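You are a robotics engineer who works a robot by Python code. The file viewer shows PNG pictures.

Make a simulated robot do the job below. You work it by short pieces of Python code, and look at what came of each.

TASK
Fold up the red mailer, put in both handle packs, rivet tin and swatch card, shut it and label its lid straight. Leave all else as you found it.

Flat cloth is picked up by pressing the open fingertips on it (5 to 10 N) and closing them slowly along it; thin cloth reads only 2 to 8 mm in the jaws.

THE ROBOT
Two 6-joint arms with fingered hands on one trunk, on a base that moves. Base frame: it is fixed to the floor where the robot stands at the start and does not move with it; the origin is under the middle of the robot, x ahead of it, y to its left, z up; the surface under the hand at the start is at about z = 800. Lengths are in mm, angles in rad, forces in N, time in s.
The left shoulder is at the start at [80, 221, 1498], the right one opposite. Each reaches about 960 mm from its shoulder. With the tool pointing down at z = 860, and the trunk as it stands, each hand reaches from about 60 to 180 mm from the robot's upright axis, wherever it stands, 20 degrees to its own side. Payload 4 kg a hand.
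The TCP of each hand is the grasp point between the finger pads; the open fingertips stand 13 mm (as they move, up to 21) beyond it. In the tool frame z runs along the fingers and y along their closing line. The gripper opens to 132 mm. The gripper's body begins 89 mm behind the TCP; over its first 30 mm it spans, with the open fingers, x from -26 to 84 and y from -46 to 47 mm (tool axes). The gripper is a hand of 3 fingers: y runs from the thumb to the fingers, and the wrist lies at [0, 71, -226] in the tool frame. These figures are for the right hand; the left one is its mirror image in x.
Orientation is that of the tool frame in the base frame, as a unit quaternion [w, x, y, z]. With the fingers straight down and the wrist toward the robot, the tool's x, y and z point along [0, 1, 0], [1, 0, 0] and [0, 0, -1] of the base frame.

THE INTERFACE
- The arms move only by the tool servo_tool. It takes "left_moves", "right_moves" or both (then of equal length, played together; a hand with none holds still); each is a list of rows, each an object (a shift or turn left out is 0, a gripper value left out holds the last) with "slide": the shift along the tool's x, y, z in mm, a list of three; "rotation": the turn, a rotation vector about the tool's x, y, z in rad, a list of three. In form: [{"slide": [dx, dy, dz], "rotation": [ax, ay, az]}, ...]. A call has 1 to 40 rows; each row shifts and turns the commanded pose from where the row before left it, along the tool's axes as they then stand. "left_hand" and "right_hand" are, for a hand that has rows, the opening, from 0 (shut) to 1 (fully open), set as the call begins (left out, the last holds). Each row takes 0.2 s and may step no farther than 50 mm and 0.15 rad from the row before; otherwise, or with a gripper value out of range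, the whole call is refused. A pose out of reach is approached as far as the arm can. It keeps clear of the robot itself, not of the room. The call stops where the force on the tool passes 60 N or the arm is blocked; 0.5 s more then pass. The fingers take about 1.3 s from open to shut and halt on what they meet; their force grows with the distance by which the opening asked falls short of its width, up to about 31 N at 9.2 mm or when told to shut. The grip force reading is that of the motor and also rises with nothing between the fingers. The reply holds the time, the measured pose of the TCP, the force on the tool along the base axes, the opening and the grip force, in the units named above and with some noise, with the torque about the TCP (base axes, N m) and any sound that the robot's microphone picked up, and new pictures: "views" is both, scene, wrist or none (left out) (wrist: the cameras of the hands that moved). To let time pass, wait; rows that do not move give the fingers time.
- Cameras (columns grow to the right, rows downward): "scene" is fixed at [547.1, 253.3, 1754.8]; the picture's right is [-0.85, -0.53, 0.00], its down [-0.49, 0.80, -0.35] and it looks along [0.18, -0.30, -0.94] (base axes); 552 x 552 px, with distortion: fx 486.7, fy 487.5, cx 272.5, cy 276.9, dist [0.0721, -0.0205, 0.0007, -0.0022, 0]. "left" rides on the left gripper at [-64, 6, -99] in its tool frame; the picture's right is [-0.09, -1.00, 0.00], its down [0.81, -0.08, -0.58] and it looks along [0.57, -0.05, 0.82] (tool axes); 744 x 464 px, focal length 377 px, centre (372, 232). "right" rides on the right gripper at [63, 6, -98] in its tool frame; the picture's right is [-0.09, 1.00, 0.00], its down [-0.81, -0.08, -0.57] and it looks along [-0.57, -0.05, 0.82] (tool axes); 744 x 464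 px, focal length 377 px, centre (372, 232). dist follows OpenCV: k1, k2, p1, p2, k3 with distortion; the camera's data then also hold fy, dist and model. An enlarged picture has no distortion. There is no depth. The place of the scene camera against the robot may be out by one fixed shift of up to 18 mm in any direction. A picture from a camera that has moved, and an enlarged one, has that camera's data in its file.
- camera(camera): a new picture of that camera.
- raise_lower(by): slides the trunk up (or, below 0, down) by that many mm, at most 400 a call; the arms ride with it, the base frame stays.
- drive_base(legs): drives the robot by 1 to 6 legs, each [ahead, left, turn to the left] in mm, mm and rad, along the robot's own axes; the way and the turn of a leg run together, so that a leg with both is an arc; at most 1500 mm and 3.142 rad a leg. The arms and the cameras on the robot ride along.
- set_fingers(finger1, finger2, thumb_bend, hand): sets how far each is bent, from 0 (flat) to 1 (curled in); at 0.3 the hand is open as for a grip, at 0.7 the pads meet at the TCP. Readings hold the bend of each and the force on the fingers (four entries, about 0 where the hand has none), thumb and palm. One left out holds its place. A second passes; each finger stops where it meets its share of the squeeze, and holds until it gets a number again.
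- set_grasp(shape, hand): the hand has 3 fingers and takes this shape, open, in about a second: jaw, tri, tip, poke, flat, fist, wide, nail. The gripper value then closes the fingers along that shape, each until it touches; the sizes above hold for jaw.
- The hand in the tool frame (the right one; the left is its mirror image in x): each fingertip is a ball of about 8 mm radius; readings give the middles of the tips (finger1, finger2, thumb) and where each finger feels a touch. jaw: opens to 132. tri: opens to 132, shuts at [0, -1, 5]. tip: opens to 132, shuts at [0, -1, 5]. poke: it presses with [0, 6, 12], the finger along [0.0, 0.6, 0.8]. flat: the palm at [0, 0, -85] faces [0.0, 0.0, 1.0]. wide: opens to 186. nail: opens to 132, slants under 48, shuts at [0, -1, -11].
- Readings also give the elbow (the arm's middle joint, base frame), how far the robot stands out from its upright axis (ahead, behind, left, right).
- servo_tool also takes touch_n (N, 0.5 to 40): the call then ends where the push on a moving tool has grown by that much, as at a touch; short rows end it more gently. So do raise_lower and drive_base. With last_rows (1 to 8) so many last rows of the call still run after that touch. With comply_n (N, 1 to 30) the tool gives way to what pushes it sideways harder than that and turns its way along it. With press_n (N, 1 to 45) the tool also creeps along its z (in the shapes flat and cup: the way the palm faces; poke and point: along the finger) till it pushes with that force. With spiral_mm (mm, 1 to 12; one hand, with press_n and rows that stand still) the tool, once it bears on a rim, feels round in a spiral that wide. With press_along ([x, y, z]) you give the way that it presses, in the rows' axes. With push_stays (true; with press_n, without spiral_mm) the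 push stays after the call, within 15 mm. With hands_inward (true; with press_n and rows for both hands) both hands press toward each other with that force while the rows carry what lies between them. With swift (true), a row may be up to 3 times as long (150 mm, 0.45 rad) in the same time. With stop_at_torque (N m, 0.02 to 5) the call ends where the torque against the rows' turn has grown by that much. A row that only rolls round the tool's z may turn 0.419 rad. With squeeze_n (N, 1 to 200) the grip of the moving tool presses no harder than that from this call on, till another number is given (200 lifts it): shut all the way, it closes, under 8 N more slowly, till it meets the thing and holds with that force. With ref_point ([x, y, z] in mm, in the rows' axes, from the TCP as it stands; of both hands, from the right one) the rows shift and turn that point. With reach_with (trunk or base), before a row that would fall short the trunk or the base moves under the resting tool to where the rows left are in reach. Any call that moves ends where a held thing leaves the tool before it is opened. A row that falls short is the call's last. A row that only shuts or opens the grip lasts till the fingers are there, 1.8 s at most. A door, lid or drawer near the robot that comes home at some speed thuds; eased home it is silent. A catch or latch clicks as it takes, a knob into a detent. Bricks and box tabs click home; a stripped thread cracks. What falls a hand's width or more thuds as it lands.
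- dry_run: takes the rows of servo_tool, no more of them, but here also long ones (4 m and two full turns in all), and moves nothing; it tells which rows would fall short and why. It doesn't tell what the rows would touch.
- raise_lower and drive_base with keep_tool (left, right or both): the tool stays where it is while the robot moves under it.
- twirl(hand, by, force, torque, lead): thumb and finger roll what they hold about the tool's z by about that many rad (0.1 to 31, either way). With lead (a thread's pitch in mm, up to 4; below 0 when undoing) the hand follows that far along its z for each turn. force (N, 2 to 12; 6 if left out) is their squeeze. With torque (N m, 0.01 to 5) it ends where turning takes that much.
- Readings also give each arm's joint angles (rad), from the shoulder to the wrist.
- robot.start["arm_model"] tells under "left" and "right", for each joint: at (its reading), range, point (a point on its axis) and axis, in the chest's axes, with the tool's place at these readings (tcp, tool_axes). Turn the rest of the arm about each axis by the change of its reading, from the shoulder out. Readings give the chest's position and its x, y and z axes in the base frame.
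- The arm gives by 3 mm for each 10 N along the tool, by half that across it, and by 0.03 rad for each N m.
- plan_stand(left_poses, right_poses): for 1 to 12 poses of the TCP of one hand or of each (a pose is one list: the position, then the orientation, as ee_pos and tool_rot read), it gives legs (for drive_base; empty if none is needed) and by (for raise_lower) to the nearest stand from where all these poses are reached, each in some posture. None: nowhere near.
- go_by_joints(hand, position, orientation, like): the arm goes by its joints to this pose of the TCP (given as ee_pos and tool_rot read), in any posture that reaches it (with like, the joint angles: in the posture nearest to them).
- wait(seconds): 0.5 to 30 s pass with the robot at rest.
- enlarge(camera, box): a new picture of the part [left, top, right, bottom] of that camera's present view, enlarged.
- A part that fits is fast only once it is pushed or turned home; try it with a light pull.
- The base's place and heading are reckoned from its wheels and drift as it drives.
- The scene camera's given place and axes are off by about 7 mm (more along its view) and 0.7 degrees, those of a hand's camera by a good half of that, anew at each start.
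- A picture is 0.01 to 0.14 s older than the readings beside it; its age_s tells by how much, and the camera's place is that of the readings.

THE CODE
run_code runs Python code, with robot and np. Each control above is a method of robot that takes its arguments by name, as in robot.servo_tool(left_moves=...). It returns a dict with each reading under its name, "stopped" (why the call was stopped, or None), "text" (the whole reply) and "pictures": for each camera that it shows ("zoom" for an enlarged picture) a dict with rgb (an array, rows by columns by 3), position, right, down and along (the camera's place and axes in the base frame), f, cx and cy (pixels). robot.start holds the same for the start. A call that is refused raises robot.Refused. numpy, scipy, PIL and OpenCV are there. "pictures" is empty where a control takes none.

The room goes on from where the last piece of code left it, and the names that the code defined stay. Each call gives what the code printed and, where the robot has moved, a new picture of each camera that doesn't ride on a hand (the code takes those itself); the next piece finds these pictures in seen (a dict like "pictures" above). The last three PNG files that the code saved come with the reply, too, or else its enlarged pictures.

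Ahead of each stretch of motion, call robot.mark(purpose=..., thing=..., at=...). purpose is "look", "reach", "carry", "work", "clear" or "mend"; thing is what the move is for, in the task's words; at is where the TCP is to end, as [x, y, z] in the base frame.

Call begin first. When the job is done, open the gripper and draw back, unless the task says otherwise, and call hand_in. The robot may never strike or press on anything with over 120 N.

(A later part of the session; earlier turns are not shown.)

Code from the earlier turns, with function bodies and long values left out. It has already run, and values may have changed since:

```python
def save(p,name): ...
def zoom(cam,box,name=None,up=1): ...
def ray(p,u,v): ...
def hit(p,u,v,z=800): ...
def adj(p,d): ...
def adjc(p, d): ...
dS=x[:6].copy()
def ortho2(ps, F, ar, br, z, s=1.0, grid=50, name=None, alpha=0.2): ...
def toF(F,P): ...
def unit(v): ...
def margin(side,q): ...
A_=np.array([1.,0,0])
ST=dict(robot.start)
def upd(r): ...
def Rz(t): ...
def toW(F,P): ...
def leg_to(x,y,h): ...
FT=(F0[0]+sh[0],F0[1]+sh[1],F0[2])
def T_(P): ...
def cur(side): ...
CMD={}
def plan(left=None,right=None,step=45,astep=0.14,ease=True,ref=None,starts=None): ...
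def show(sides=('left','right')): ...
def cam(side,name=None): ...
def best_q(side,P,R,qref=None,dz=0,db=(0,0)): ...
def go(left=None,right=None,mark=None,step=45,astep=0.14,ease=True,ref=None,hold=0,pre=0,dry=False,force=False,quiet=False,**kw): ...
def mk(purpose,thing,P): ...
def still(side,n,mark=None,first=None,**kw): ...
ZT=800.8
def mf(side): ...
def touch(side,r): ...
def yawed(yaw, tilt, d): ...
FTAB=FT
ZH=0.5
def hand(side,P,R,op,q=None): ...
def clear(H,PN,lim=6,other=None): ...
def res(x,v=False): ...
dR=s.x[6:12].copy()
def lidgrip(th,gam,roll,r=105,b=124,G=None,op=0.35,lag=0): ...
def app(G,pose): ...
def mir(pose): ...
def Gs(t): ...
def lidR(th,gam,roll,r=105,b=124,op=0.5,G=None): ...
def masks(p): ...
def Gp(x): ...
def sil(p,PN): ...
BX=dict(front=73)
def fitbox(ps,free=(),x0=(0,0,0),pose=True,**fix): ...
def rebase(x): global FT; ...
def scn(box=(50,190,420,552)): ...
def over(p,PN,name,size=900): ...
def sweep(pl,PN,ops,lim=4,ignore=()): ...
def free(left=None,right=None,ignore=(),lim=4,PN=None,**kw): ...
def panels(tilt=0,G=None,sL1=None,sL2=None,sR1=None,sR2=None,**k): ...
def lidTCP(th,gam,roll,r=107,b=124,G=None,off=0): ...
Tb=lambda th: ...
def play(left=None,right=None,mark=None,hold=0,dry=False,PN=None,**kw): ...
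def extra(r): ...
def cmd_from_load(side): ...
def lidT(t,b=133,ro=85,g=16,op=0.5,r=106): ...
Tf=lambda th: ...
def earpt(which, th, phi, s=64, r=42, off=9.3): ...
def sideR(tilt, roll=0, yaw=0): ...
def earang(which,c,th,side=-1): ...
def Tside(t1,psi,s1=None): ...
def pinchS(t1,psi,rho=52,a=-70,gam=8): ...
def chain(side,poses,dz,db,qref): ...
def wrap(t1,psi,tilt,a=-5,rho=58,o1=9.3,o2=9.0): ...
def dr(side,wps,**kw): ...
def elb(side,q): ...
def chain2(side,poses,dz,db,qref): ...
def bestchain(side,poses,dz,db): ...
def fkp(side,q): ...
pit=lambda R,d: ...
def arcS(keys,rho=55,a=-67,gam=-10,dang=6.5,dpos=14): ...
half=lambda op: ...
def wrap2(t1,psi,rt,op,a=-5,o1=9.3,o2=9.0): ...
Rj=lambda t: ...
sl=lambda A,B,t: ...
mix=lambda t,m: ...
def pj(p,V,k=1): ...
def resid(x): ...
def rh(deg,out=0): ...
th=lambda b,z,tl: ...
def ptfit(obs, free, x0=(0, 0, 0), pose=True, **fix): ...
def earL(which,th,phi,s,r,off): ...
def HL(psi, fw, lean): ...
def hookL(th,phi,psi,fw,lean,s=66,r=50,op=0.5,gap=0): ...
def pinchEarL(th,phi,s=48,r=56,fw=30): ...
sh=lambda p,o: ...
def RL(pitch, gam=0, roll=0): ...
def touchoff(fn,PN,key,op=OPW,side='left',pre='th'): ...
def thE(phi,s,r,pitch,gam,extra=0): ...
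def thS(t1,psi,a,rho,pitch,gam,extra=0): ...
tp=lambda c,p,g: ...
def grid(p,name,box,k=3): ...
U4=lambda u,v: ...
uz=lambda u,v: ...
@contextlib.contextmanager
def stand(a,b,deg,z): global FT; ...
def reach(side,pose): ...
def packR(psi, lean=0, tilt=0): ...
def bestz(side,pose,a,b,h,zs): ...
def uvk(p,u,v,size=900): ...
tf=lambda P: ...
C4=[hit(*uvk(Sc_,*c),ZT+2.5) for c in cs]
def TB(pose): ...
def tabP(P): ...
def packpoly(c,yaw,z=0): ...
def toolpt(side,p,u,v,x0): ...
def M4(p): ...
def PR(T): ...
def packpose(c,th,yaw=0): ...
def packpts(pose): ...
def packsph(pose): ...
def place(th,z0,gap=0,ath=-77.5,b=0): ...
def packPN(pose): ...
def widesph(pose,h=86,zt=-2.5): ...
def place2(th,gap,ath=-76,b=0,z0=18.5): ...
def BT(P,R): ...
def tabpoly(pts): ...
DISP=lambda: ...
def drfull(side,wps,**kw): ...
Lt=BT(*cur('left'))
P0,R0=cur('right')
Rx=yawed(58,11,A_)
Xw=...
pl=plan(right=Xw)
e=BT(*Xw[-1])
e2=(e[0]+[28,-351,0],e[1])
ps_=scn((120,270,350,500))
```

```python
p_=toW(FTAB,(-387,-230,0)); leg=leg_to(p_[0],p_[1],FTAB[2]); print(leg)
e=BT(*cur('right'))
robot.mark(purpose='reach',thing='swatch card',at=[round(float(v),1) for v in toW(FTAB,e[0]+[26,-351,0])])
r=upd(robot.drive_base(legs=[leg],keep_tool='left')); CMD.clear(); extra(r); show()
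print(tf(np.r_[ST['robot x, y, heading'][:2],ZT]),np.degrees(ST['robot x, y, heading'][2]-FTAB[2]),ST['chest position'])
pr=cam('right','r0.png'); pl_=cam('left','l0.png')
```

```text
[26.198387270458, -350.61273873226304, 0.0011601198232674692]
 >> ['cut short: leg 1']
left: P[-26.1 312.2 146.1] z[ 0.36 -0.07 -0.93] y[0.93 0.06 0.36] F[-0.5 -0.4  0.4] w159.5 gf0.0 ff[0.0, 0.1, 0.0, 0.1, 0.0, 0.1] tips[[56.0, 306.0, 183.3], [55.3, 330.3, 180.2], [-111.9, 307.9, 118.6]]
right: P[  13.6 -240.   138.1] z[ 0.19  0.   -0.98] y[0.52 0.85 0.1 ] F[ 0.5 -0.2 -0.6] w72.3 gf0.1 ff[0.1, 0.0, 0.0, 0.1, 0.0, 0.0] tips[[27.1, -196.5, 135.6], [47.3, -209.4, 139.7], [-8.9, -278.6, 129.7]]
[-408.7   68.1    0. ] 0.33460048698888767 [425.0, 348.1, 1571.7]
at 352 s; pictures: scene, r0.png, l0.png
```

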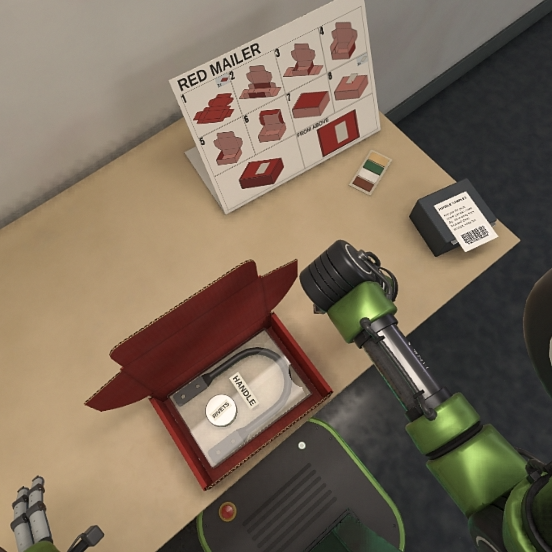

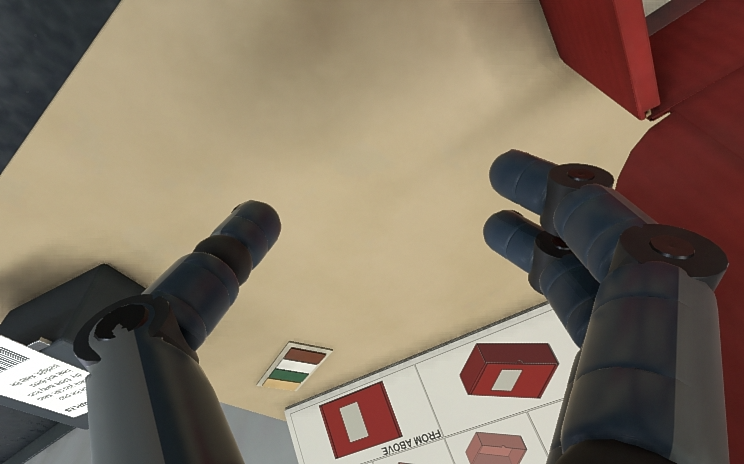

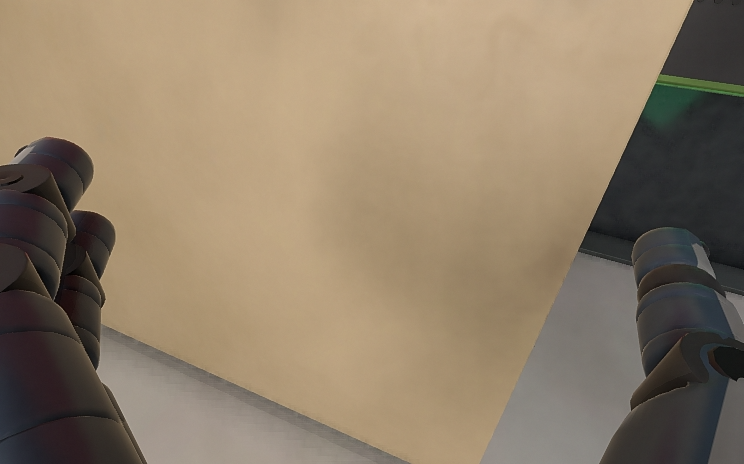

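```python
print(r['text'])
am=robot.start['arm_model']['left']
print(am if not isinstance(am,dict) else {k:(v if k!='joints' else [(j['range']) for j in v]) for k,v in am.items()})
Lt=BT(*cur('left'))
for b in (68,20,-30,-80,-130,-180,-230):
    with stand(-409+ (68-b)*0.075,b,0,1571):
        q=best_q('left',*Lt); print(b,q.round(2),elb('left',q).round(0),round(margin('left',q),2))
```

```text
time_s: 352.4
left_ee_pos: [764.2, 488.5, 946.9]
left_tool_rot: [0.174, 0.801, 0.569, 0.07]
left_ft_force: [-0.6, -0.2, 0.4]
left_torque: [-0.03, -0.01, 0.02]
left_grip_width: 159.5
left_grip_force: 0.0
left_shape: wide
left_bend: [0.17, 0.16, 0.31]
left_finger forces: [0.0, 0.1, 0.0, 0.1, 0.0, 0.1]
left_fingertips: [[-12.1, 89.4, -4.4], [12.4, 89.2, -3.5], [1.0, -90.1, -5.2]]
left_joint angles: [0.234, -0.522, 0.0, 2.07, -0.003, -1.888, -0.271]
left_elbow: [417.0, 545.7, 1225.0]
right_ee_pos: [593.5, -38.2, 938.9]
right_tool_rot: [0.094, 0.45, 0.888, 0.008]
right_ft_force: [0.4, -0.4, -0.6]
right_torque: [-0.01, -0.04, 0.0]
right_grip_width: 72.3
right_grip_force: 0.1
right_shape: jaw
right_bend: [0.48, 0.48, 0.48]
right_finger forces: [0.1, 0.0, 0.0, 0.1, 0.0, 0.0]
right_fingertips: [[12.0, 43.7, 5.0], [-12.3, 43.6, 4.8], [-0.1, -45.3, 4.0]]
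right_joint angles: [0.14, -0.468, 0.0, 1.995, -0.599, -1.677, -1.063]
right_elbow: [307.5, 171.8, 1219.8]
trunk travel left (down, up): [-825.0, 15.0]
robot x, y, heading: [422.8, 348.8, -0.327]
stands out: [370.0, 290.0, 315.0, 376.0]
chest position: [425.0, 348.1, 1571.7]
chest axes: [[0.9463, -0.3233, 0.0], [0.3233, 0.9463, -0.0008], [0.0003, 0.0008, 1.0]]
cut short: leg 1
{'at': [-0.06597, 1.22714, 0.0, 0.01117, 0.0452, -1.93627, 0.06667], 'range': [[-1.8675, 1.8675], [-1.15192, 2.16421], [0.0, 0.0], [0.03491, 2.56563], [-2.86234, 2.86234], [-2.00713, 2.00713], [-3.00197, 3.00197]], 'point': [[73.6, 221.6, 103.9], [74.0, 221.5, 0.3], [179.8, 214.5, -37.1], [439.4, 197.4, -88.8], [530.5, 191.4, -160.0], [750.2, 176.8, -235.1], [705.3, 176.8, -288.8]], 'axis': [[-0.004, 0.0005, 1.0], [-0.0659, -0.9978, 0.0002], [0.0, 0.0, 0.0], [-0.0659, -0.9978, 0.0002], [-0.9445, 0.0624, 0.3226], [-0.0513, -0.9978, 0.0429], [0.6407, 0.0001, 0.7678]], 'slides': [False, False, False, False, False, False, False], 'tcp': [680.1, 176.8, -460.9], 'tool_axes': [[0.0001, 1.0, -0.0002], [1.0, -0.0001, 0.0027], [0.0027, -0.0002, -1.0]]}
68 [ 0.23 -0.51  0.    2.06 -0.   -1.9  -0.26] [ -70.  188. -346.] 0.11
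20 [ 0.46 -0.47  0.    2.04 -0.08 -1.9  -0.51] [ -48.  160. -351.] 0.1
-30 [ 0.67 -0.41  0.    2.   -0.15 -1.9  -0.73] [ -15.  151. -359.] 0.11
-80 [ 0.83 -0.33  0.    1.94 -0.2  -1.9  -0.9 ] [  19.  160. -367.] 0.11
-130 [ 0.95 -0.23  0.    1.86 -0.24 -1.89 -1.03] [  48.  183. -374.] 0.12
-180 [ 1.05 -0.12  0.    1.77 -0.26 -1.87 -1.13] [  72.  215. -377.] 0.13
-230 [ 1.12 -0.01  0.    1.65 -0.28 -1.85 -1.2 ] [  91.  253. -375.] 0.16
at 352 s; pictures: none, as the robot has not moved
```

```python
def drive_check(side,tpose,A,B,z=1571,n=9):
    out=[];q=None
    for t in np.linspace(0,1,n):
        s_=np.array(A)*(1-t)+np.array(B)*t
        with stand(*s_,z):
            q=best_q(side,*tpose,qref=q)
            if q is None: out.append(None); continue
            e=elb(side,q); out.append((int(np.hypot(e[0],e[1])),round(float(margin(side,q)),2)))
    return out
Lt=BT(*cur('left'))
for d in ((0,0,0),(60,0,0),(90,10,0),(120,10,0),(90,40,0),(90,10,-30),(140,10,0)):
    print(d,drive_check('left',(Lt[0]+d,Lt[1]),(-409,68,0),(-387,-230,0)))
print(ZH)
```

```text
(0, 0, 0) [(200, 0.11), (173, 0.11), (155, 0.1), (151, 0.11), (161, 0.11), (181, 0.12), (207, 0.13), (236, 0.14), (268, 0.16)]
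(60, 0, 0) [(206, 0.05), (194, 0.05), (188, 0.05), (190, 0.06), (201, 0.06), (218, 0.08), (241, 0.09), (268, 0.11), (297, 0.14)]
(90, 10, 0) [(210, 0.04), (205, 0.03), (205, 0.04), (212, 0.04), (225, 0.05), (244, 0.07), (267, 0.09), (293, 0.11), (321, 0.14)]
(120, 10, 0) [(220, 0.03), (219, 0.02), (223, 0.03), (231, 0.03), (245, 0.05), (263, 0.06), (285, 0.08), (310, 0.11), (338, 0.14)]
(90, 40, 0) [(207, 0.03), (206, 0.03), (212, 0.04), (224, 0.05), (241, 0.06), (263, 0.08), (289, 0.11), (316, 0.13), (346, 0.17)]
(90, 10, -30) [(211, 0.12), (206, 0.12), (207, 0.12), (214, 0.13), (227, 0.14), (246, 0.15), (269, 0.17), (295, 0.2), (324, 0.23)]
(140, 10, 0) [(228, 0.02), (229, 0.02), (235, 0.03), (244, 0.03), (258, 0.05), (277, 0.06), (298, 0.09), (323, 0.11), (350, 0.15)]
0.5
at 352 s; pictures: none, as the robot has not moved
```

```python
r=go(left=[TB((Lt[0]+[90,10,-30],Lt[1]))],mark=('clear','red mailer'),quiet=True)
p_=toW(FTAB,(-387,-230,0)); leg=leg_to(p_[0],p_[1],FTAB[2]); print(leg)
e=BT(*cur('right'))
robot.mark(purpose='reach',thing='swatch card',at=[round(float(v),1) for v in toW(FTAB,e[0]+[22,-298,0])])
r=upd(robot.drive_base(legs=[leg],keep_tool='left')); CMD.clear(); extra(r); show()
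print(tf(np.r_[ST['robot x, y, heading'][:2],ZT]),np.degrees(ST['robot x, y, heading'][2]-FTAB[2]),ST['chest position'])
pr=cam('right','r0.png'); pl_=cam('left','l0.png')
```

```text
[20.809879027419814, -298.11462861327186, -0.005839880176732537]
left: P[ 63.9 329.8 117. ] z[ 0.36 -0.07 -0.93] y[0.93 0.07 0.36] F[-0.6  0.3  0.1] w159.5 gf0.2 ff[0.0, 0.0, 0.1, 0.1, 0.1, 0.0] tips[[146.0, 323.9, 154.2], [145.3, 348.2, 151.1], [-21.9, 325.3, 89.5]]
right: P[  51.4 -534.6  136.9] z[ 0.19 -0.   -0.98] y[0.52 0.85 0.1 ] F[-0.3 -0.8  0.4] w72.3 gf0.1 ff[0.1, 0.0, 0.0, 0.0, 0.1, 0.1] tips[[64.9, -491.2, 134.4], [85.1, -504.1, 138.5], [28.8, -573.2, 128.5]]
[-381.9 -228.9    0. ] -0.009174190089606574 [350.7, 59.5, 1571.8]
at 360 s; pictures: scene, r0.png, l0.png
```

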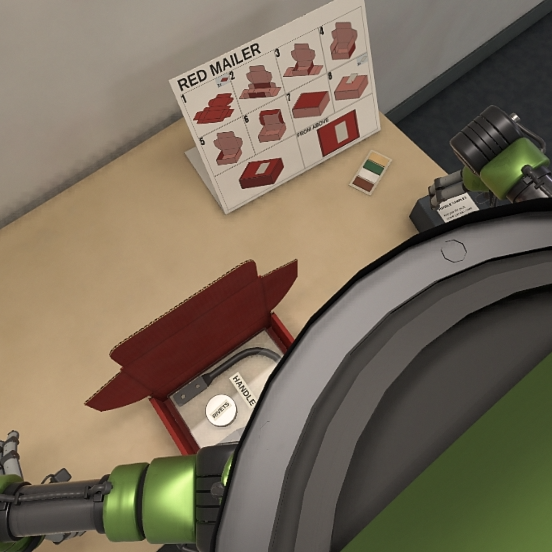

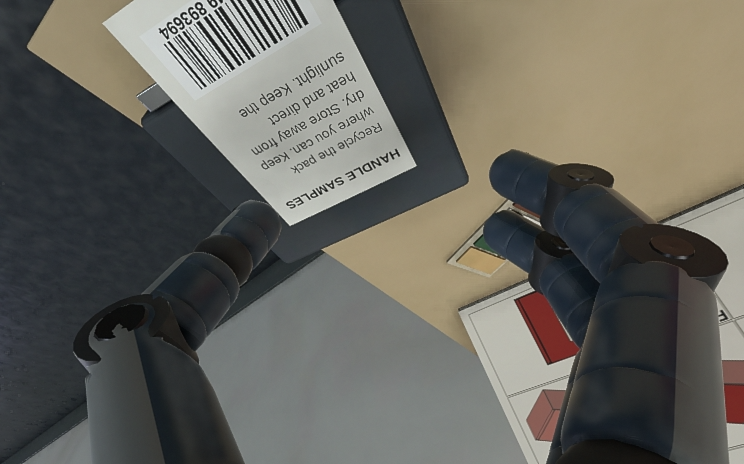

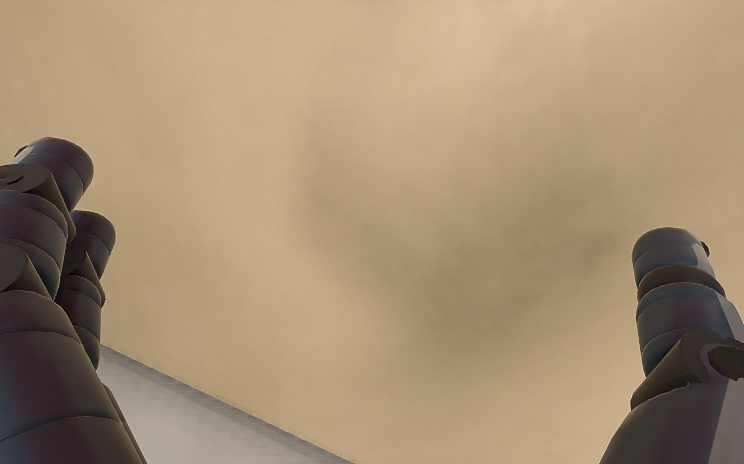

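```python
pLab1=pr; pLab1z=adjc(zoom('right',[90,0,480,260]),dR); FTAB_lab1=FTAB
hov=TB((np.array([88,-538.5,88.]),yawed(20,11,A_)))
mk('reach','swatch card',hov[0])
r=upd(robot.set_grasp(shape='nail',hand='right')); print(ST['right_fingertips'],ST['right_grip_width'],ST['right_bend'])
mid=TB((np.array([20,-538.5,128.]),yawed(32,14,A_)))
print(drfull('right',[mid,hov]))
pl=plan(right=[mid,hov]); print(sweep(pl,DISP(),{'right':1.0},lim=25),sweep(pl,DISP(),{'right':0.5},lim=25))
```

```text
[[12.1, 73.2, 4.7], [-12.2, 74.2, 5.5], [-0.3, -75.1, 3.7]] 131.8 [0.3, 0.3, 0.3]
('OK', 0.0, 0.12, 'elb', 206, 'q2min', np.float64(-0.4))
{'r:thT-dispT': (21.4, 4)} {}
at 361 s; pictures: scene, 815_zoom.png
```

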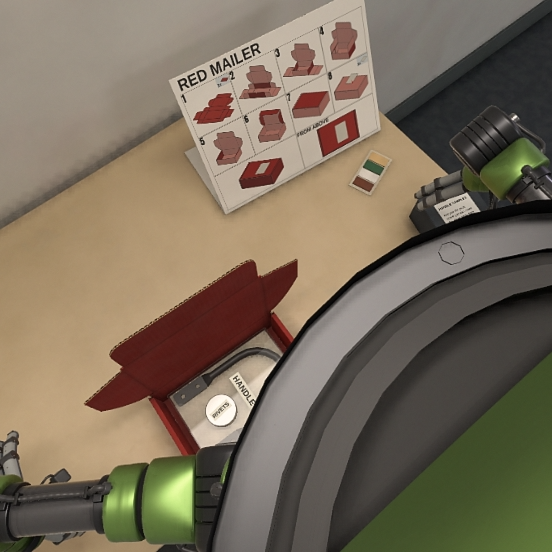

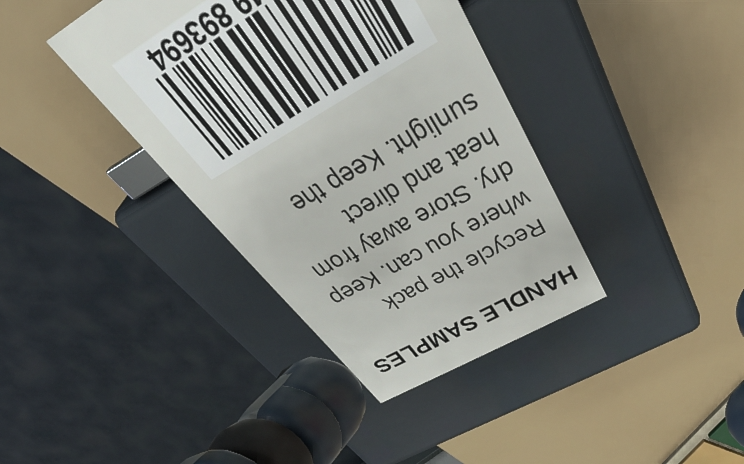

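```python
ps_=adj(robot.camera(camera='scene')['pictures']['scene'],dS)
BL=tf(hit(ps_,225.5,214,ZT)); BR=tf(hit(ps_,381,130,ZT)); print(BL,BR,tf(hit(pLab1,459,310,ZT)))
e_=unit(BR-BL); o,d=ray(ps_,168.5,79.5); o=toF(FTAB,o); d=Rz(-FTAB[2])@d
t=((BL-o)@e_)/(d@e_); TL=o+d*t; print(TL.round(0))
BOARD=lambda: {'board':tabpoly([BL,BR,BR+TL-BL,TL])}
for ps in (hov,TB((np.array([98.7,-538.5,12.]),yawed(20,0,A_)))): print(clear(hand('right',*ps,0.52),BOARD(),70))
```

```text
[ 223.  -214.6   -0. ] [ 169.8 -637.2    0. ] [ 174.4 -624.7    0. ]
[ 377. -234.  260.]
{'thT-table': 69.6}
{'f1P-board': 63.0, 'f1M-board': 44.0, 'f1D-board': 40.4, 'f1T-board': 42.2, 'f2P-board': 53.6, 'f2M-board': 34.6, 'f2D-board': 30.4, 'f2T-board': 31.4, 'f1P-table': 61.6, 'f1M-table': 27.9, 'f1D-table': 5.9, 'f1T-table': 1.1, 'f2P-table': 61.6, 'f2M-table': 27.9, 'f2D-table': 5.9, 'f2T-table': 1.1, 'thP-table': 61.6, 'thM-table': 27.9, 'thD-table': 5.9, 'thT-table': 1.1}
at 361 s; pictures: none, as the robot has not moved
```

```python
r=go(right=[mid,hov],right_hand=0.51,mark=('reach','swatch card'))
print(ST['right_fingertips'],ST['right_bend'])
pr=cam('right','r0.png')
```

```text
right err [-0.4  0.2  1.8] [-0.3  0.2  0.1]
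right: P[ 237.4 -525.2   89.8] z[ 0.19  0.   -0.98] y[0.9  0.39 0.17] F[0.5 0.6 0.5] w69.0 gf0.1 ff[0.0, 0.1, 0.0, 0.1, 0.0, 0.1] tips[[270.0, -498.1, 93.2], [279.4, -520.1, 94.3], [199.7, -541.6, 80.5]]
[[12.1, 40.7, 2.9], [-11.9, 40.7, 3.5], [0.1, -42.1, 2.0]] [0.5, 0.5, 0.48]
at 363 s; pictures: scene, r0.png
```

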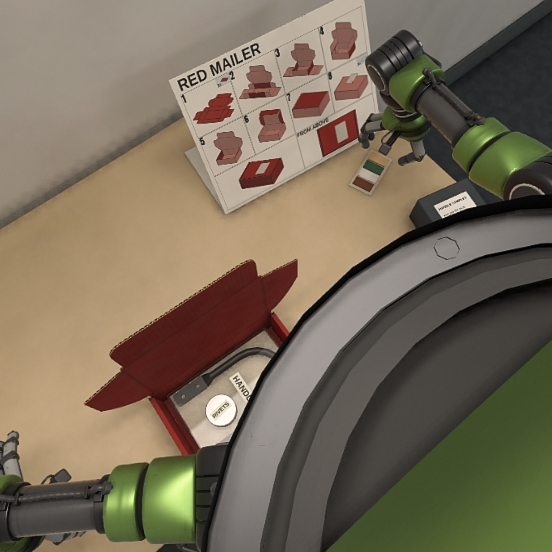

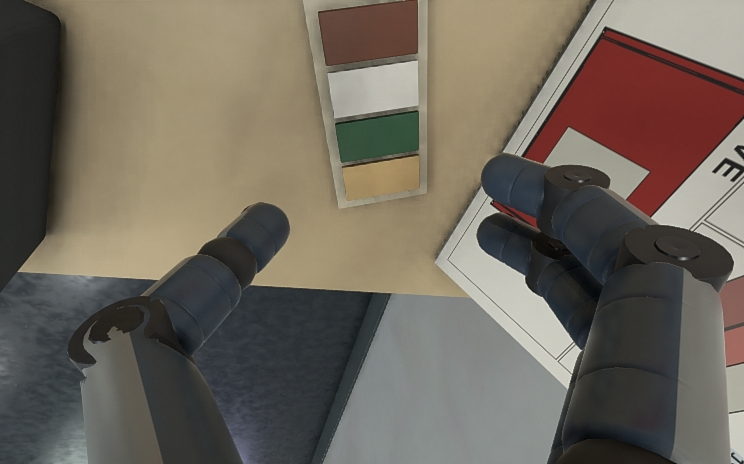

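```python
zc=adjc(zoom('right',[280,0,470,220],'z.png'),dR)
o=ortho2([pr],FTAB,(40,170),(-610,-470),ZT+3,s=6,grid=10,name='o.png',alpha=0.15)
for h in (2.5,5):
    c=[tf(hit(pr,u,v,ZT+h)) for u,v in((303.5,0),(339,208.5),(427,192.5),(427.5,0))]; print(h,c)
    u_=unit((c[0]-c[1])+(c[3]-c[2])); print(np.degrees(np.arctan2(u_[1],u_[0]))-90,np.linalg.norm(c[1]-c[2]),((c[1]+c[2])/2+u_*55.5).round(1))
```

```text
2.5 [array([  57.3, -488.6,    2.5]), array([  94.1, -589.7,    2.5]), array([ 145. , -570.5,    2.5]), array([ 109.8, -475.5,    2.5])]
20.161195975084638 54.40082719959322 [ 100.4 -528.     2.5]
5 [array([  57.2, -488.3,    5. ]), array([  93.4, -588.1,    5. ]), array([ 143.7, -569.2,    5. ]), array([ 109. , -475.4,    5. ])]
20.113690908477096 53.73360214986519 [  99.5 -526.5    5. ]
at 363 s; pictures: z.png, o.png
```

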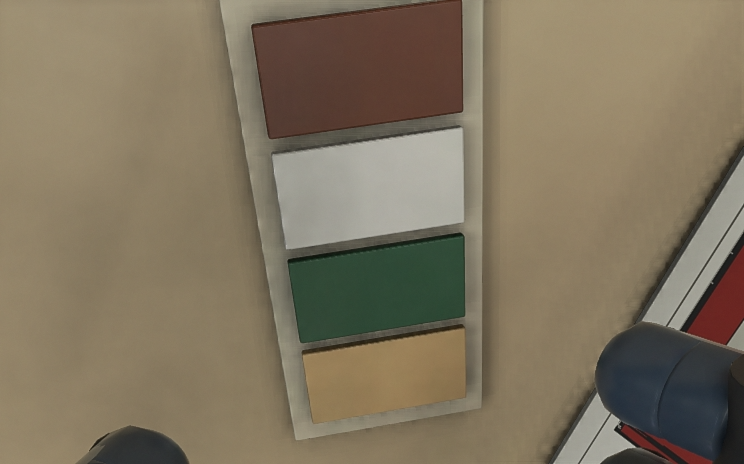

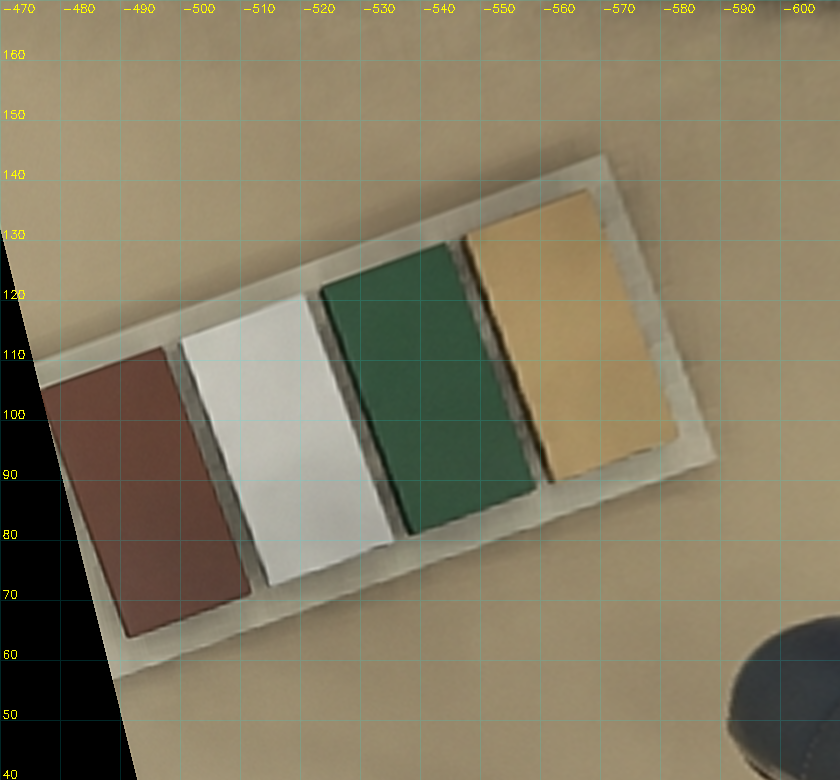

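```python
g=TB((np.array([101.0,-527.8,16.5]),yawed(20.2,0,A_)))
r=go(right=[(g[0]+[-2,0,28],sl(cur('right')[1],g[1],0.8)),g],step=30,mark=('reach','swatch card'))
print(tabP(cur('right')[0]).round(1))
r=still('right',3,press_n=3,mark=('reach','swatch card'))
print(tabP(cur('right')[0]).round(1),touch('right',r))
pr=cam('right','r0.png'); zc=adjc(zoom('right',[250,100,520,290],'z.png'),dR)
```

```text
right err [-0.9 -0.4  0.7] [0. 0. 0.]
right: P[ 249.4 -514.4   17.2] z[ 0.  0. -1.] y[0.92 0.39 0.  ] F[-0.9  0.5  0.5] w67.5 gf0.1 ff[0.0, 0.1, 0.1, 0.0, 0.1, 0.0] tips[[283.8, -486.6, 15.6], [293.5, -508.8, 15.1], [210.0, -531.9, 16.1]]
[ 100.1 -528.1   17.2]
right: P[ 248.2 -513.6   15.6] z[ 0.  0. -1.] y[0.92 0.39 0.  ] F[ 0.8  1.1 -0.4] w67.5 gf0.0 ff[0.1, 0.0, 0.1, 0.1, 0.0, 0.0] tips[[282.7, -485.9, 14.0], [292.3, -508.1, 13.5], [208.8, -531.2, 14.5]]
[  99.  -527.3   15.6] []
at 366 s; pictures: scene, r0.png, z.png
```

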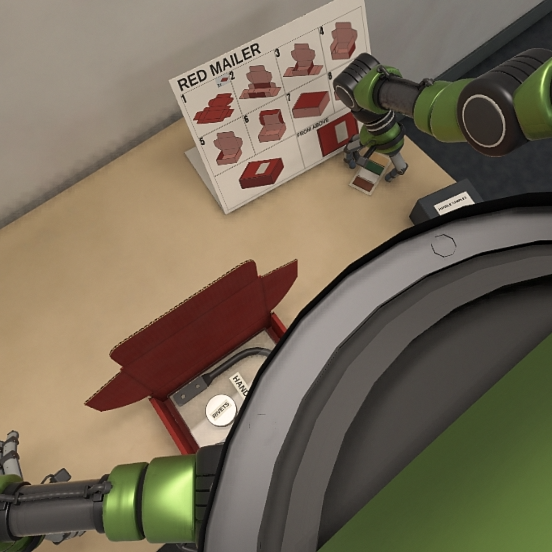

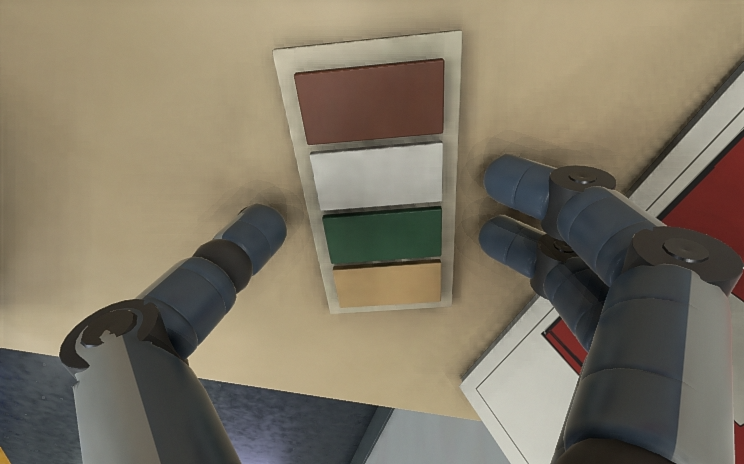

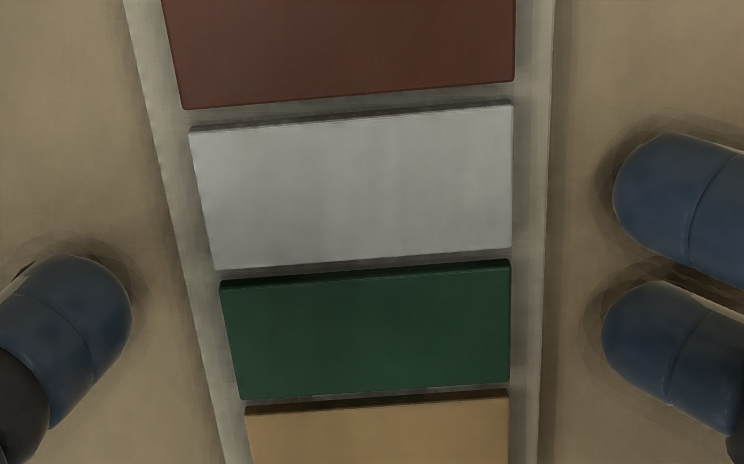

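```python
r=still('right',6,first=[0,0.8,4.5],press_n=3,mark=('reach','swatch card'))
print(tabP(cur('right')[0]).round(1),touch('right',r),mf('right'),ST['right_fingertips'])
pr=cam('right','r0.png'); zc=adjc(zoom('right',[250,100,520,290],'z.png'),dR)
```

```text
right: P[ 251.  -513.7   10.2] z[ 0.01 -0.   -1.  ] y[0.92 0.39 0.01] F[-1.2 -0.7  4.9] w67.6 gf0.1 ff[3.4, 1.2, 0.1, 0.0, 0.0, 0.1] tips[[283.8, -486.8, 8.7], [293.7, -509.1, 8.3], [211.6, -531.1, 8.9]]
[ 101.8 -527.5   10.2] [([285.6, -486.5, -1.4], [1.9, 0.3, -10.1]), ([293.3, -506.8, -1.3], [-0.4, 2.3, -9.6]), None] [-0.5  -0.88  4.69] [[11.9, 40.6, 1.7], [-12.5, 41.0, 2.2], [-0.6, -43.1, 1.1]]
at 368 s; pictures: scene, r0.png, z.png
```

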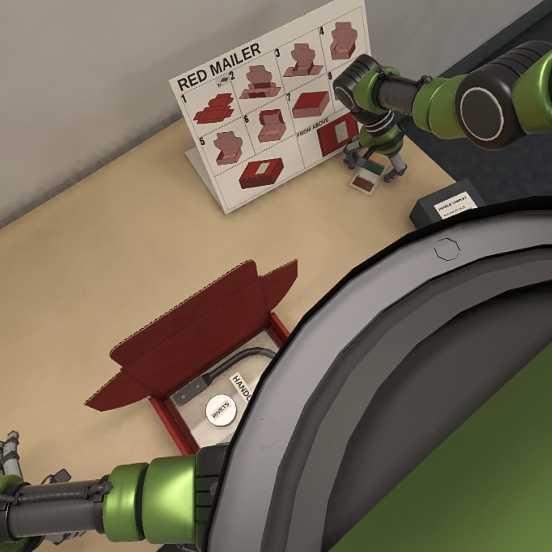

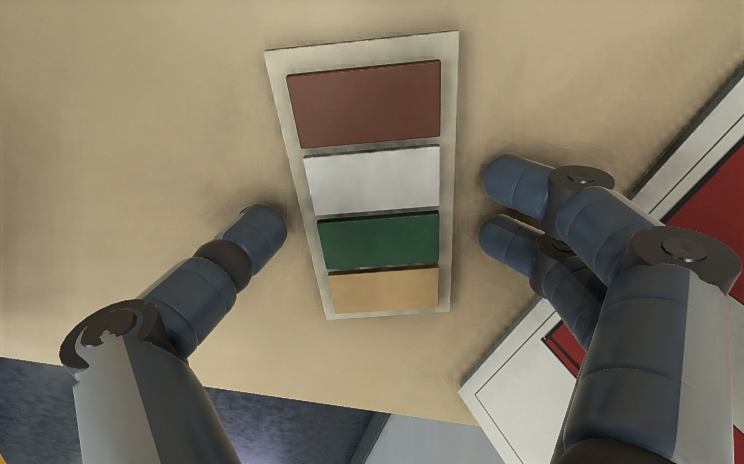

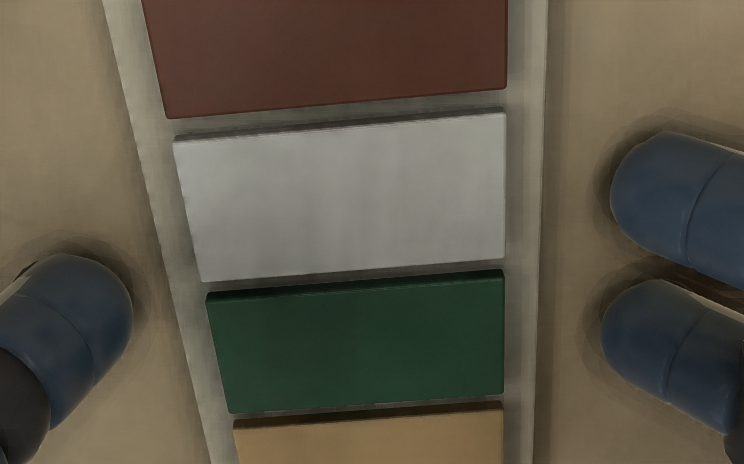

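```python
r=still('right',1,right_hand=0,squeeze_n=5,press_n=3,mark=('reach','swatch card'))
print(tabP(cur('right')[0]).round(1),touch('right',r),mf('right'),ST['right_fingertips'],ST['right_bend'])
pr=cam('right','r0.png'); zc=adjc(zoom('right',[250,100,520,290],'z.png'),dR)
```

```text
right: P[ 251.4 -513.3   10.4] z[ 0. -0. -1.] y[ 0.92  0.39 -0.  ] F[-0.2 -0.5  0.2] w45.4 gf0.0 ff[0.0, 0.0, 0.1, 0.1, 0.1, 0.1] tips[[275.4, -490.1, 20.5], [284.8, -513.0, 21.3], [222.0, -525.4, 22.5]]
[ 102.2 -527.2   10.4] [] [-0.5  -0.88  4.69] [[11.8, 31.2, -10.1], [-12.9, 30.8, -10.9], [0.4, -31.8, -12.1]] [0.6, 0.6, 0.48]
at 369 s; pictures: scene, r0.png, z.png
```

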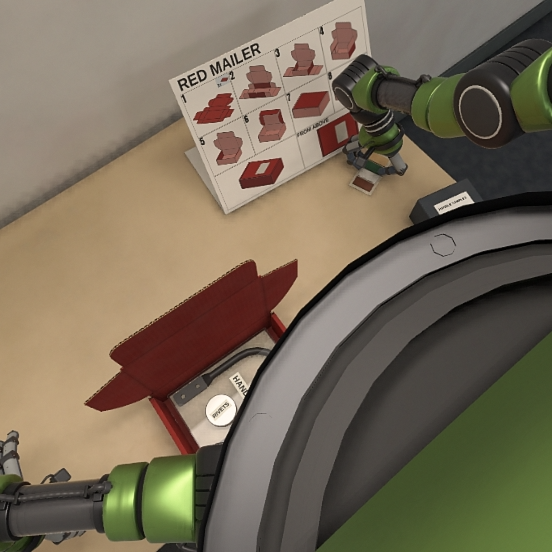

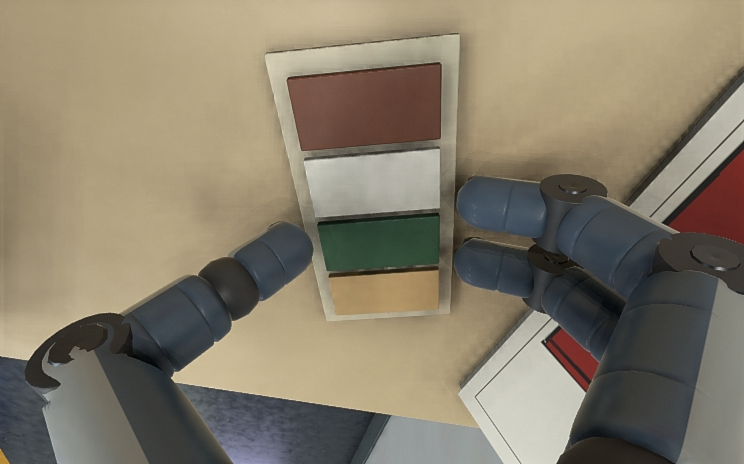

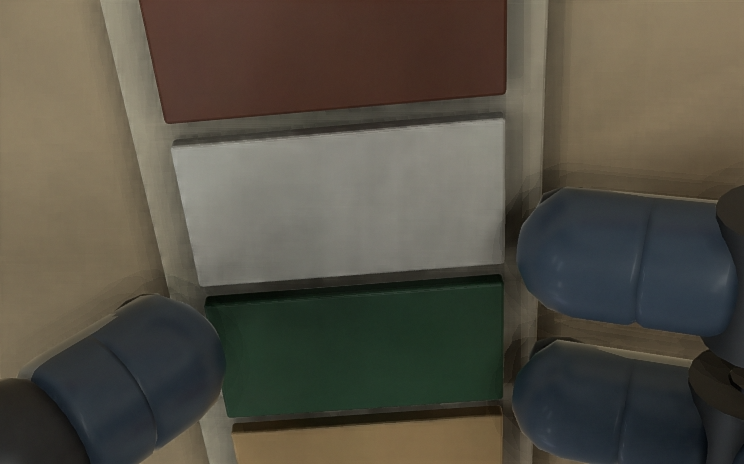

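```python
z1=adjc(zoom('right',[440,160,564,240],'z1.png'),dR); z2=adjc(zoom('right',[215,205,339,300],'z2.png'),dR)
pr2=cam('right','r1.png')
P,R=cur('right')
cc=[hit(pr,u,v,ZT+2.5) for u,v in((265.5,53.5),(327,320),(451,314),(459.5,34))]
print([ (R.T@(T_(c)-P)).round(1) for c in cc])
```

```text
[array([ 54.6, -27.6,   7.7]), array([-53.5, -28.2,   8.1]), array([-54.4,  26.1,   8.1]), array([54.4, 25.6,  7.7])]
at 370 s; pictures: z1.png, z2.png, r1.png
```

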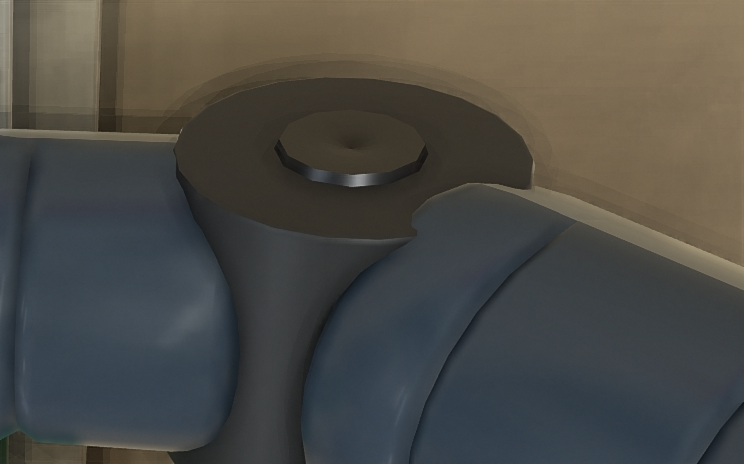

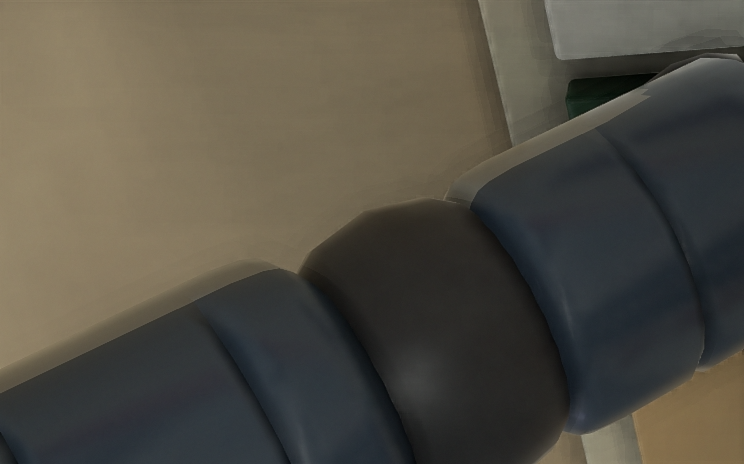

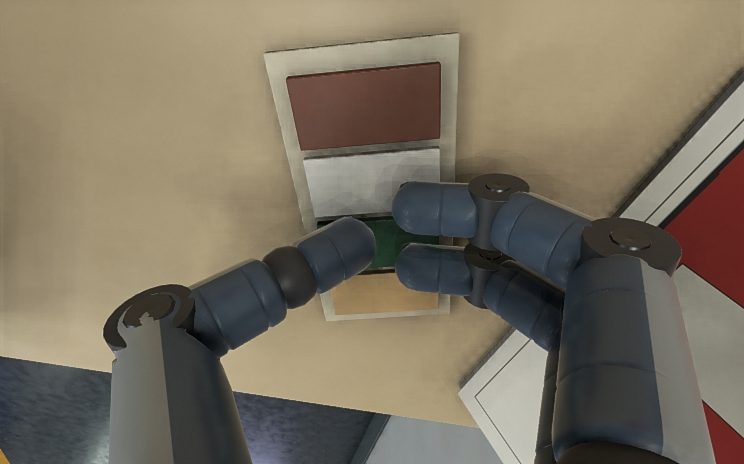

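```python
def onx(p,u,v,x,side='right'):
    P,R=cur(side); o,d=ray(p,u,v); o=R.T@(T_(o)-P); d=R.T@(Rz(-FT[2])@d); return (o+d*(x-o[0])/d[0]).round(1)
print('joint',onx(pr,573,186,20),'mid',onx(pr,715,255,23))
CMD.pop('right',None)
r=still('right',4,right_hand=0.405,mark=('mend','swatch card'))
print(ST['right_fingertips'],ST['right_bend'])
pr=cam('right','r0.png'); zc=adjc(zoom('right',[250,140,520,310],'z.png'),dR)
```

```text
joint [ 20.   51.3 -18.3] mid [ 23.   61.6 -52. ]
right: P[ 251.7 -513.3   10.4] z[ 0. -0. -1.] y[ 0.92  0.39 -0.  ] F[0.2 0.3 0.3] w53.5 gf0.1 ff[0.1, 0.0, 0.0, 0.0, 0.1, 0.0] tips[[278.3, -488.5, 17.5], [287.4, -509.4, 17.6], [219.2, -527.3, 18.6]]
[[12.3, 34.3, -7.1], [-10.5, 34.4, -7.2], [-0.1, -35.3, -8.2]] [0.56, 0.57, 0.48]
at 371 s; pictures: scene, r0.png, z.png
```

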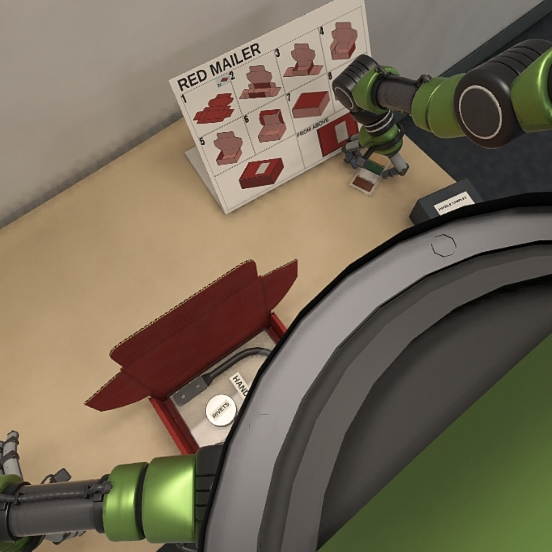

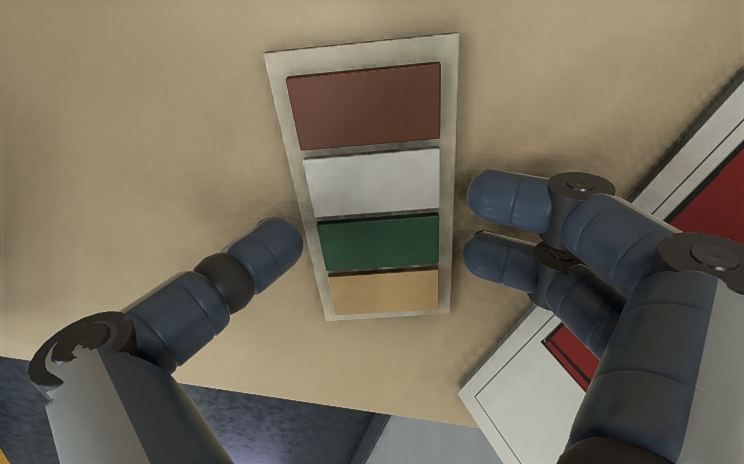

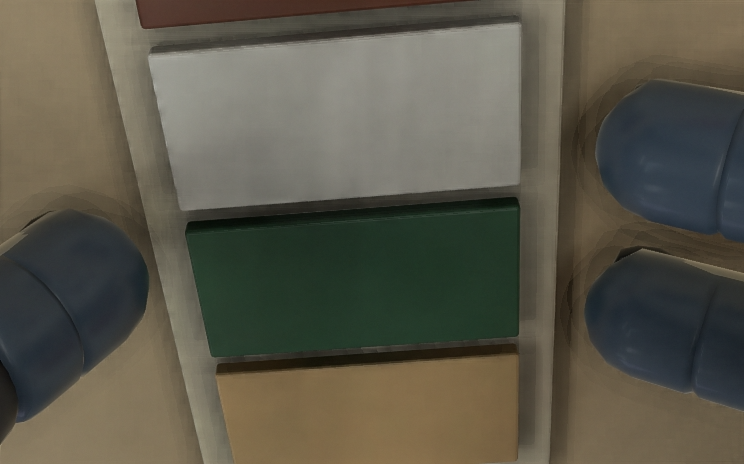

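```python
rows=[{'slide':[0,-0.4,8.5],'rotation':[-0.012,0,0]}]+[{'slide':[0,0,0]}]*7
mk('mend','swatch card',cur('right')[0]-[0,0,10])
r=upd(robot.servo_tool(right_moves=rows,press_n=10)); extra(r); show(['right']); CMD.pop('right',None)
print(tabP(cur('right')[0]).round(1),mf('right'),ST['right_fingertips'],r.get('right_touch'))
pr=cam('right','r0.png'); zc=adjc(zoom('right',[250,140,520,310],'z.png'),dR)
```

```text
>> ['right hand out of reach, approached as far as the arm can: row 2 (row 2: the arm is stretched; short by 0.0 mm and 0.0 rad)']
right: P[ 249.6 -515.     0.4] z[ 0.01  0.   -1.  ] y[0.92 0.39 0.01] F[ 0.1 -0.4  8. ] w52.7 gf0.1 ff[0.1, 0.0, 0.0, 0.0, 8.0, 0.1] tips[[277.3, -490.2, 8.0], [285.4, -511.2, 7.8], [216.9, -528.9, 9.7]]
[ 100.4 -528.8    0.4] [ 0.13 -0.23 -0.07] [[12.0, 35.2, -7.4], [-10.5, 34.4, -7.2], [0.0, -35.5, -9.5]] [None, None, [0.9, -37.1, 1.6]]
at 373 s; pictures: scene, r0.png, z.png
```

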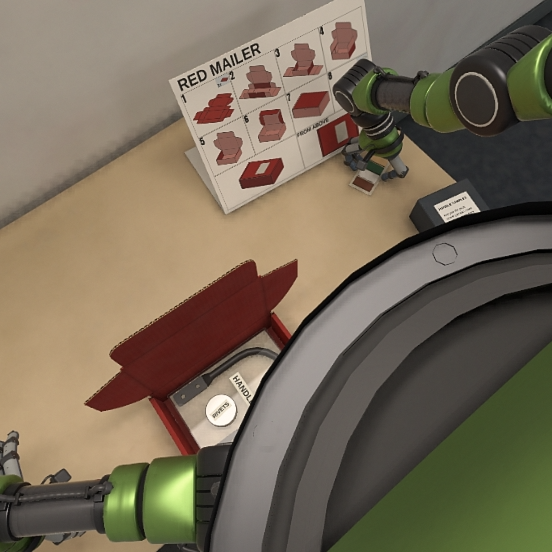

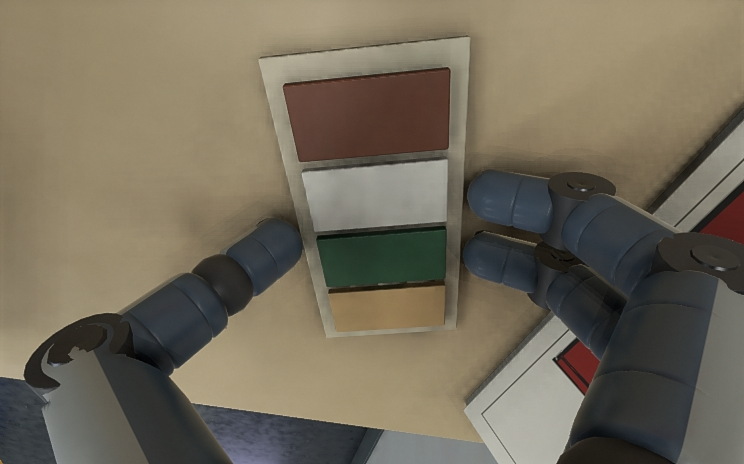

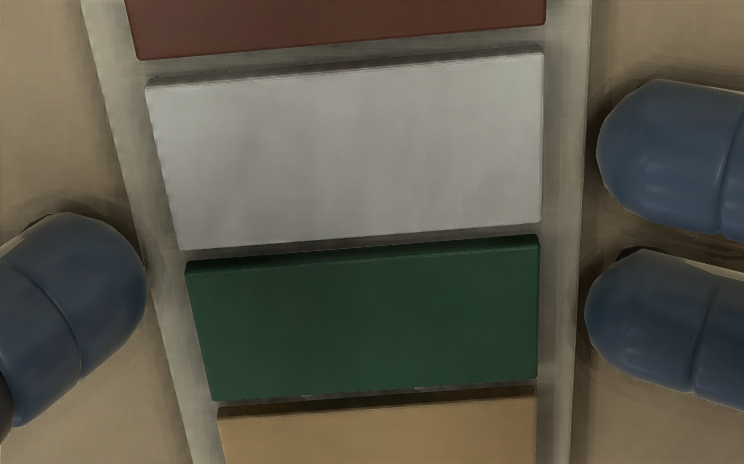

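```python
mk('mend','swatch card',cur('right')[0])
r=upd(robot.raise_lower(by=-22,keep_tool='both')); extra(r); show(); CMD.clear()
print(ST['right_joint angles'],ST['left_joint angles'],ST['chest position'],ST['right_fingertips'],r.get('right_touch'),tabP(cur('right')[0]).round(1))
pr=cam('right','r0.png')
```

```text
left: P[ 64.3 331.2 115.2] z[ 0.36 -0.07 -0.93] y[0.93 0.07 0.36] F[-1.5  0.7  0.4] w159.5 gf0.1 ff[0.0, 0.1, 0.0, 0.1, 0.0, 0.1] tips[[146.4, 325.6, 152.5], [145.5, 349.9, 149.4], [-21.5, 326.2, 87.6]]
right: P[ 251.  -513.7    1.8] z[ 0. -0. -1.] y[ 0.92  0.39 -0.  ] F[-0.6 -0.  11. ] w53.5 gf0.0 ff[0.1, 0.0, 0.0, 0.1, 11.3, 0.0] tips[[278.7, -488.8, 9.2], [286.8, -509.9, 9.0], [218.1, -528.0, 9.8]]
[0.117, 0.428, 0.0, 0.651, -0.297, -1.712, -0.41] [0.958, 0.138, 0.0, 1.456, -0.232, -1.845, -1.021] [351.8, 61.5, 1549.0] [[12.0, 35.2, -7.4], [-10.5, 34.4, -7.2], [-0.3, -35.9, -8.0]] [None, None, [1.2, -36.4, 2.1]] [ 101.8 -527.5    1.8]
at 374 s; pictures: scene, r0.png
```

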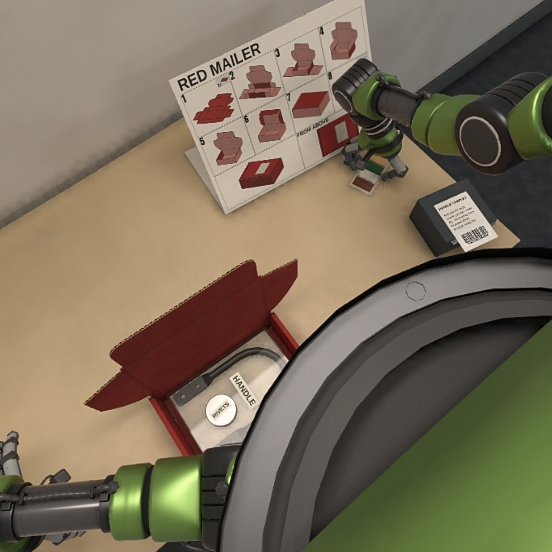

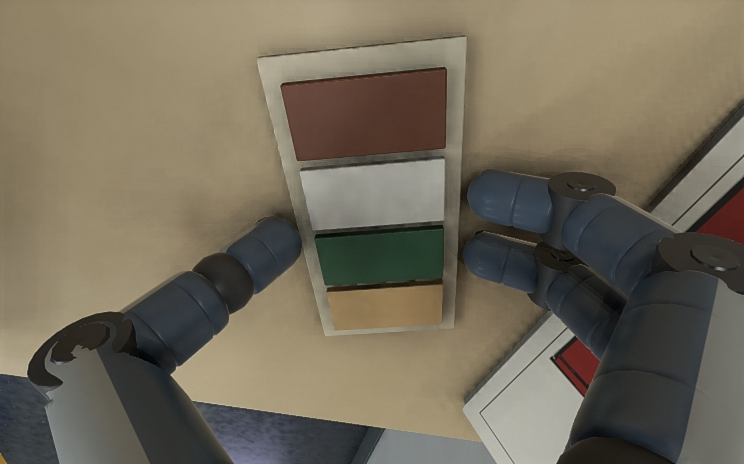

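```python
rows=[{'slide':[0,-0.5,0.4],'rotation':[0.02,0,0]}]+[{'slide':[0,0,0]}]*5
r=upd(robot.servo_tool(right_moves=rows,press_n=12)); extra(r); show(['right']); CMD.pop('right',None)
print(tabP(cur('right')[0]).round(1),mf('right'),ST['right_fingertips'],r.get('right_touch'))
```

```text
right: P[ 250.6 -514.3    1.2] z[-0.02 -0.01 -1.  ] y[ 0.92  0.39 -0.02] F[-0.4  0.7 13.1] w53.1 gf0.0 ff[2.6, 2.4, 0.0, 0.0, 7.6, 0.1] tips[[277.1, -489.3, 8.0], [286.1, -512.3, 7.9], [217.8, -528.5, 9.9]]
[ 101.4 -528.1    1.2] [-0.69  1.14 11.92] [[12.6, 34.0, -7.5], [-12.0, 33.3, -7.3], [-0.3, -35.9, -8.0]] [[12.1, 31.6, 1.6], [-10.9, 30.1, 0.1], [0.0, -36.7, 2.5]]
at 376 s; pictures: scene
```

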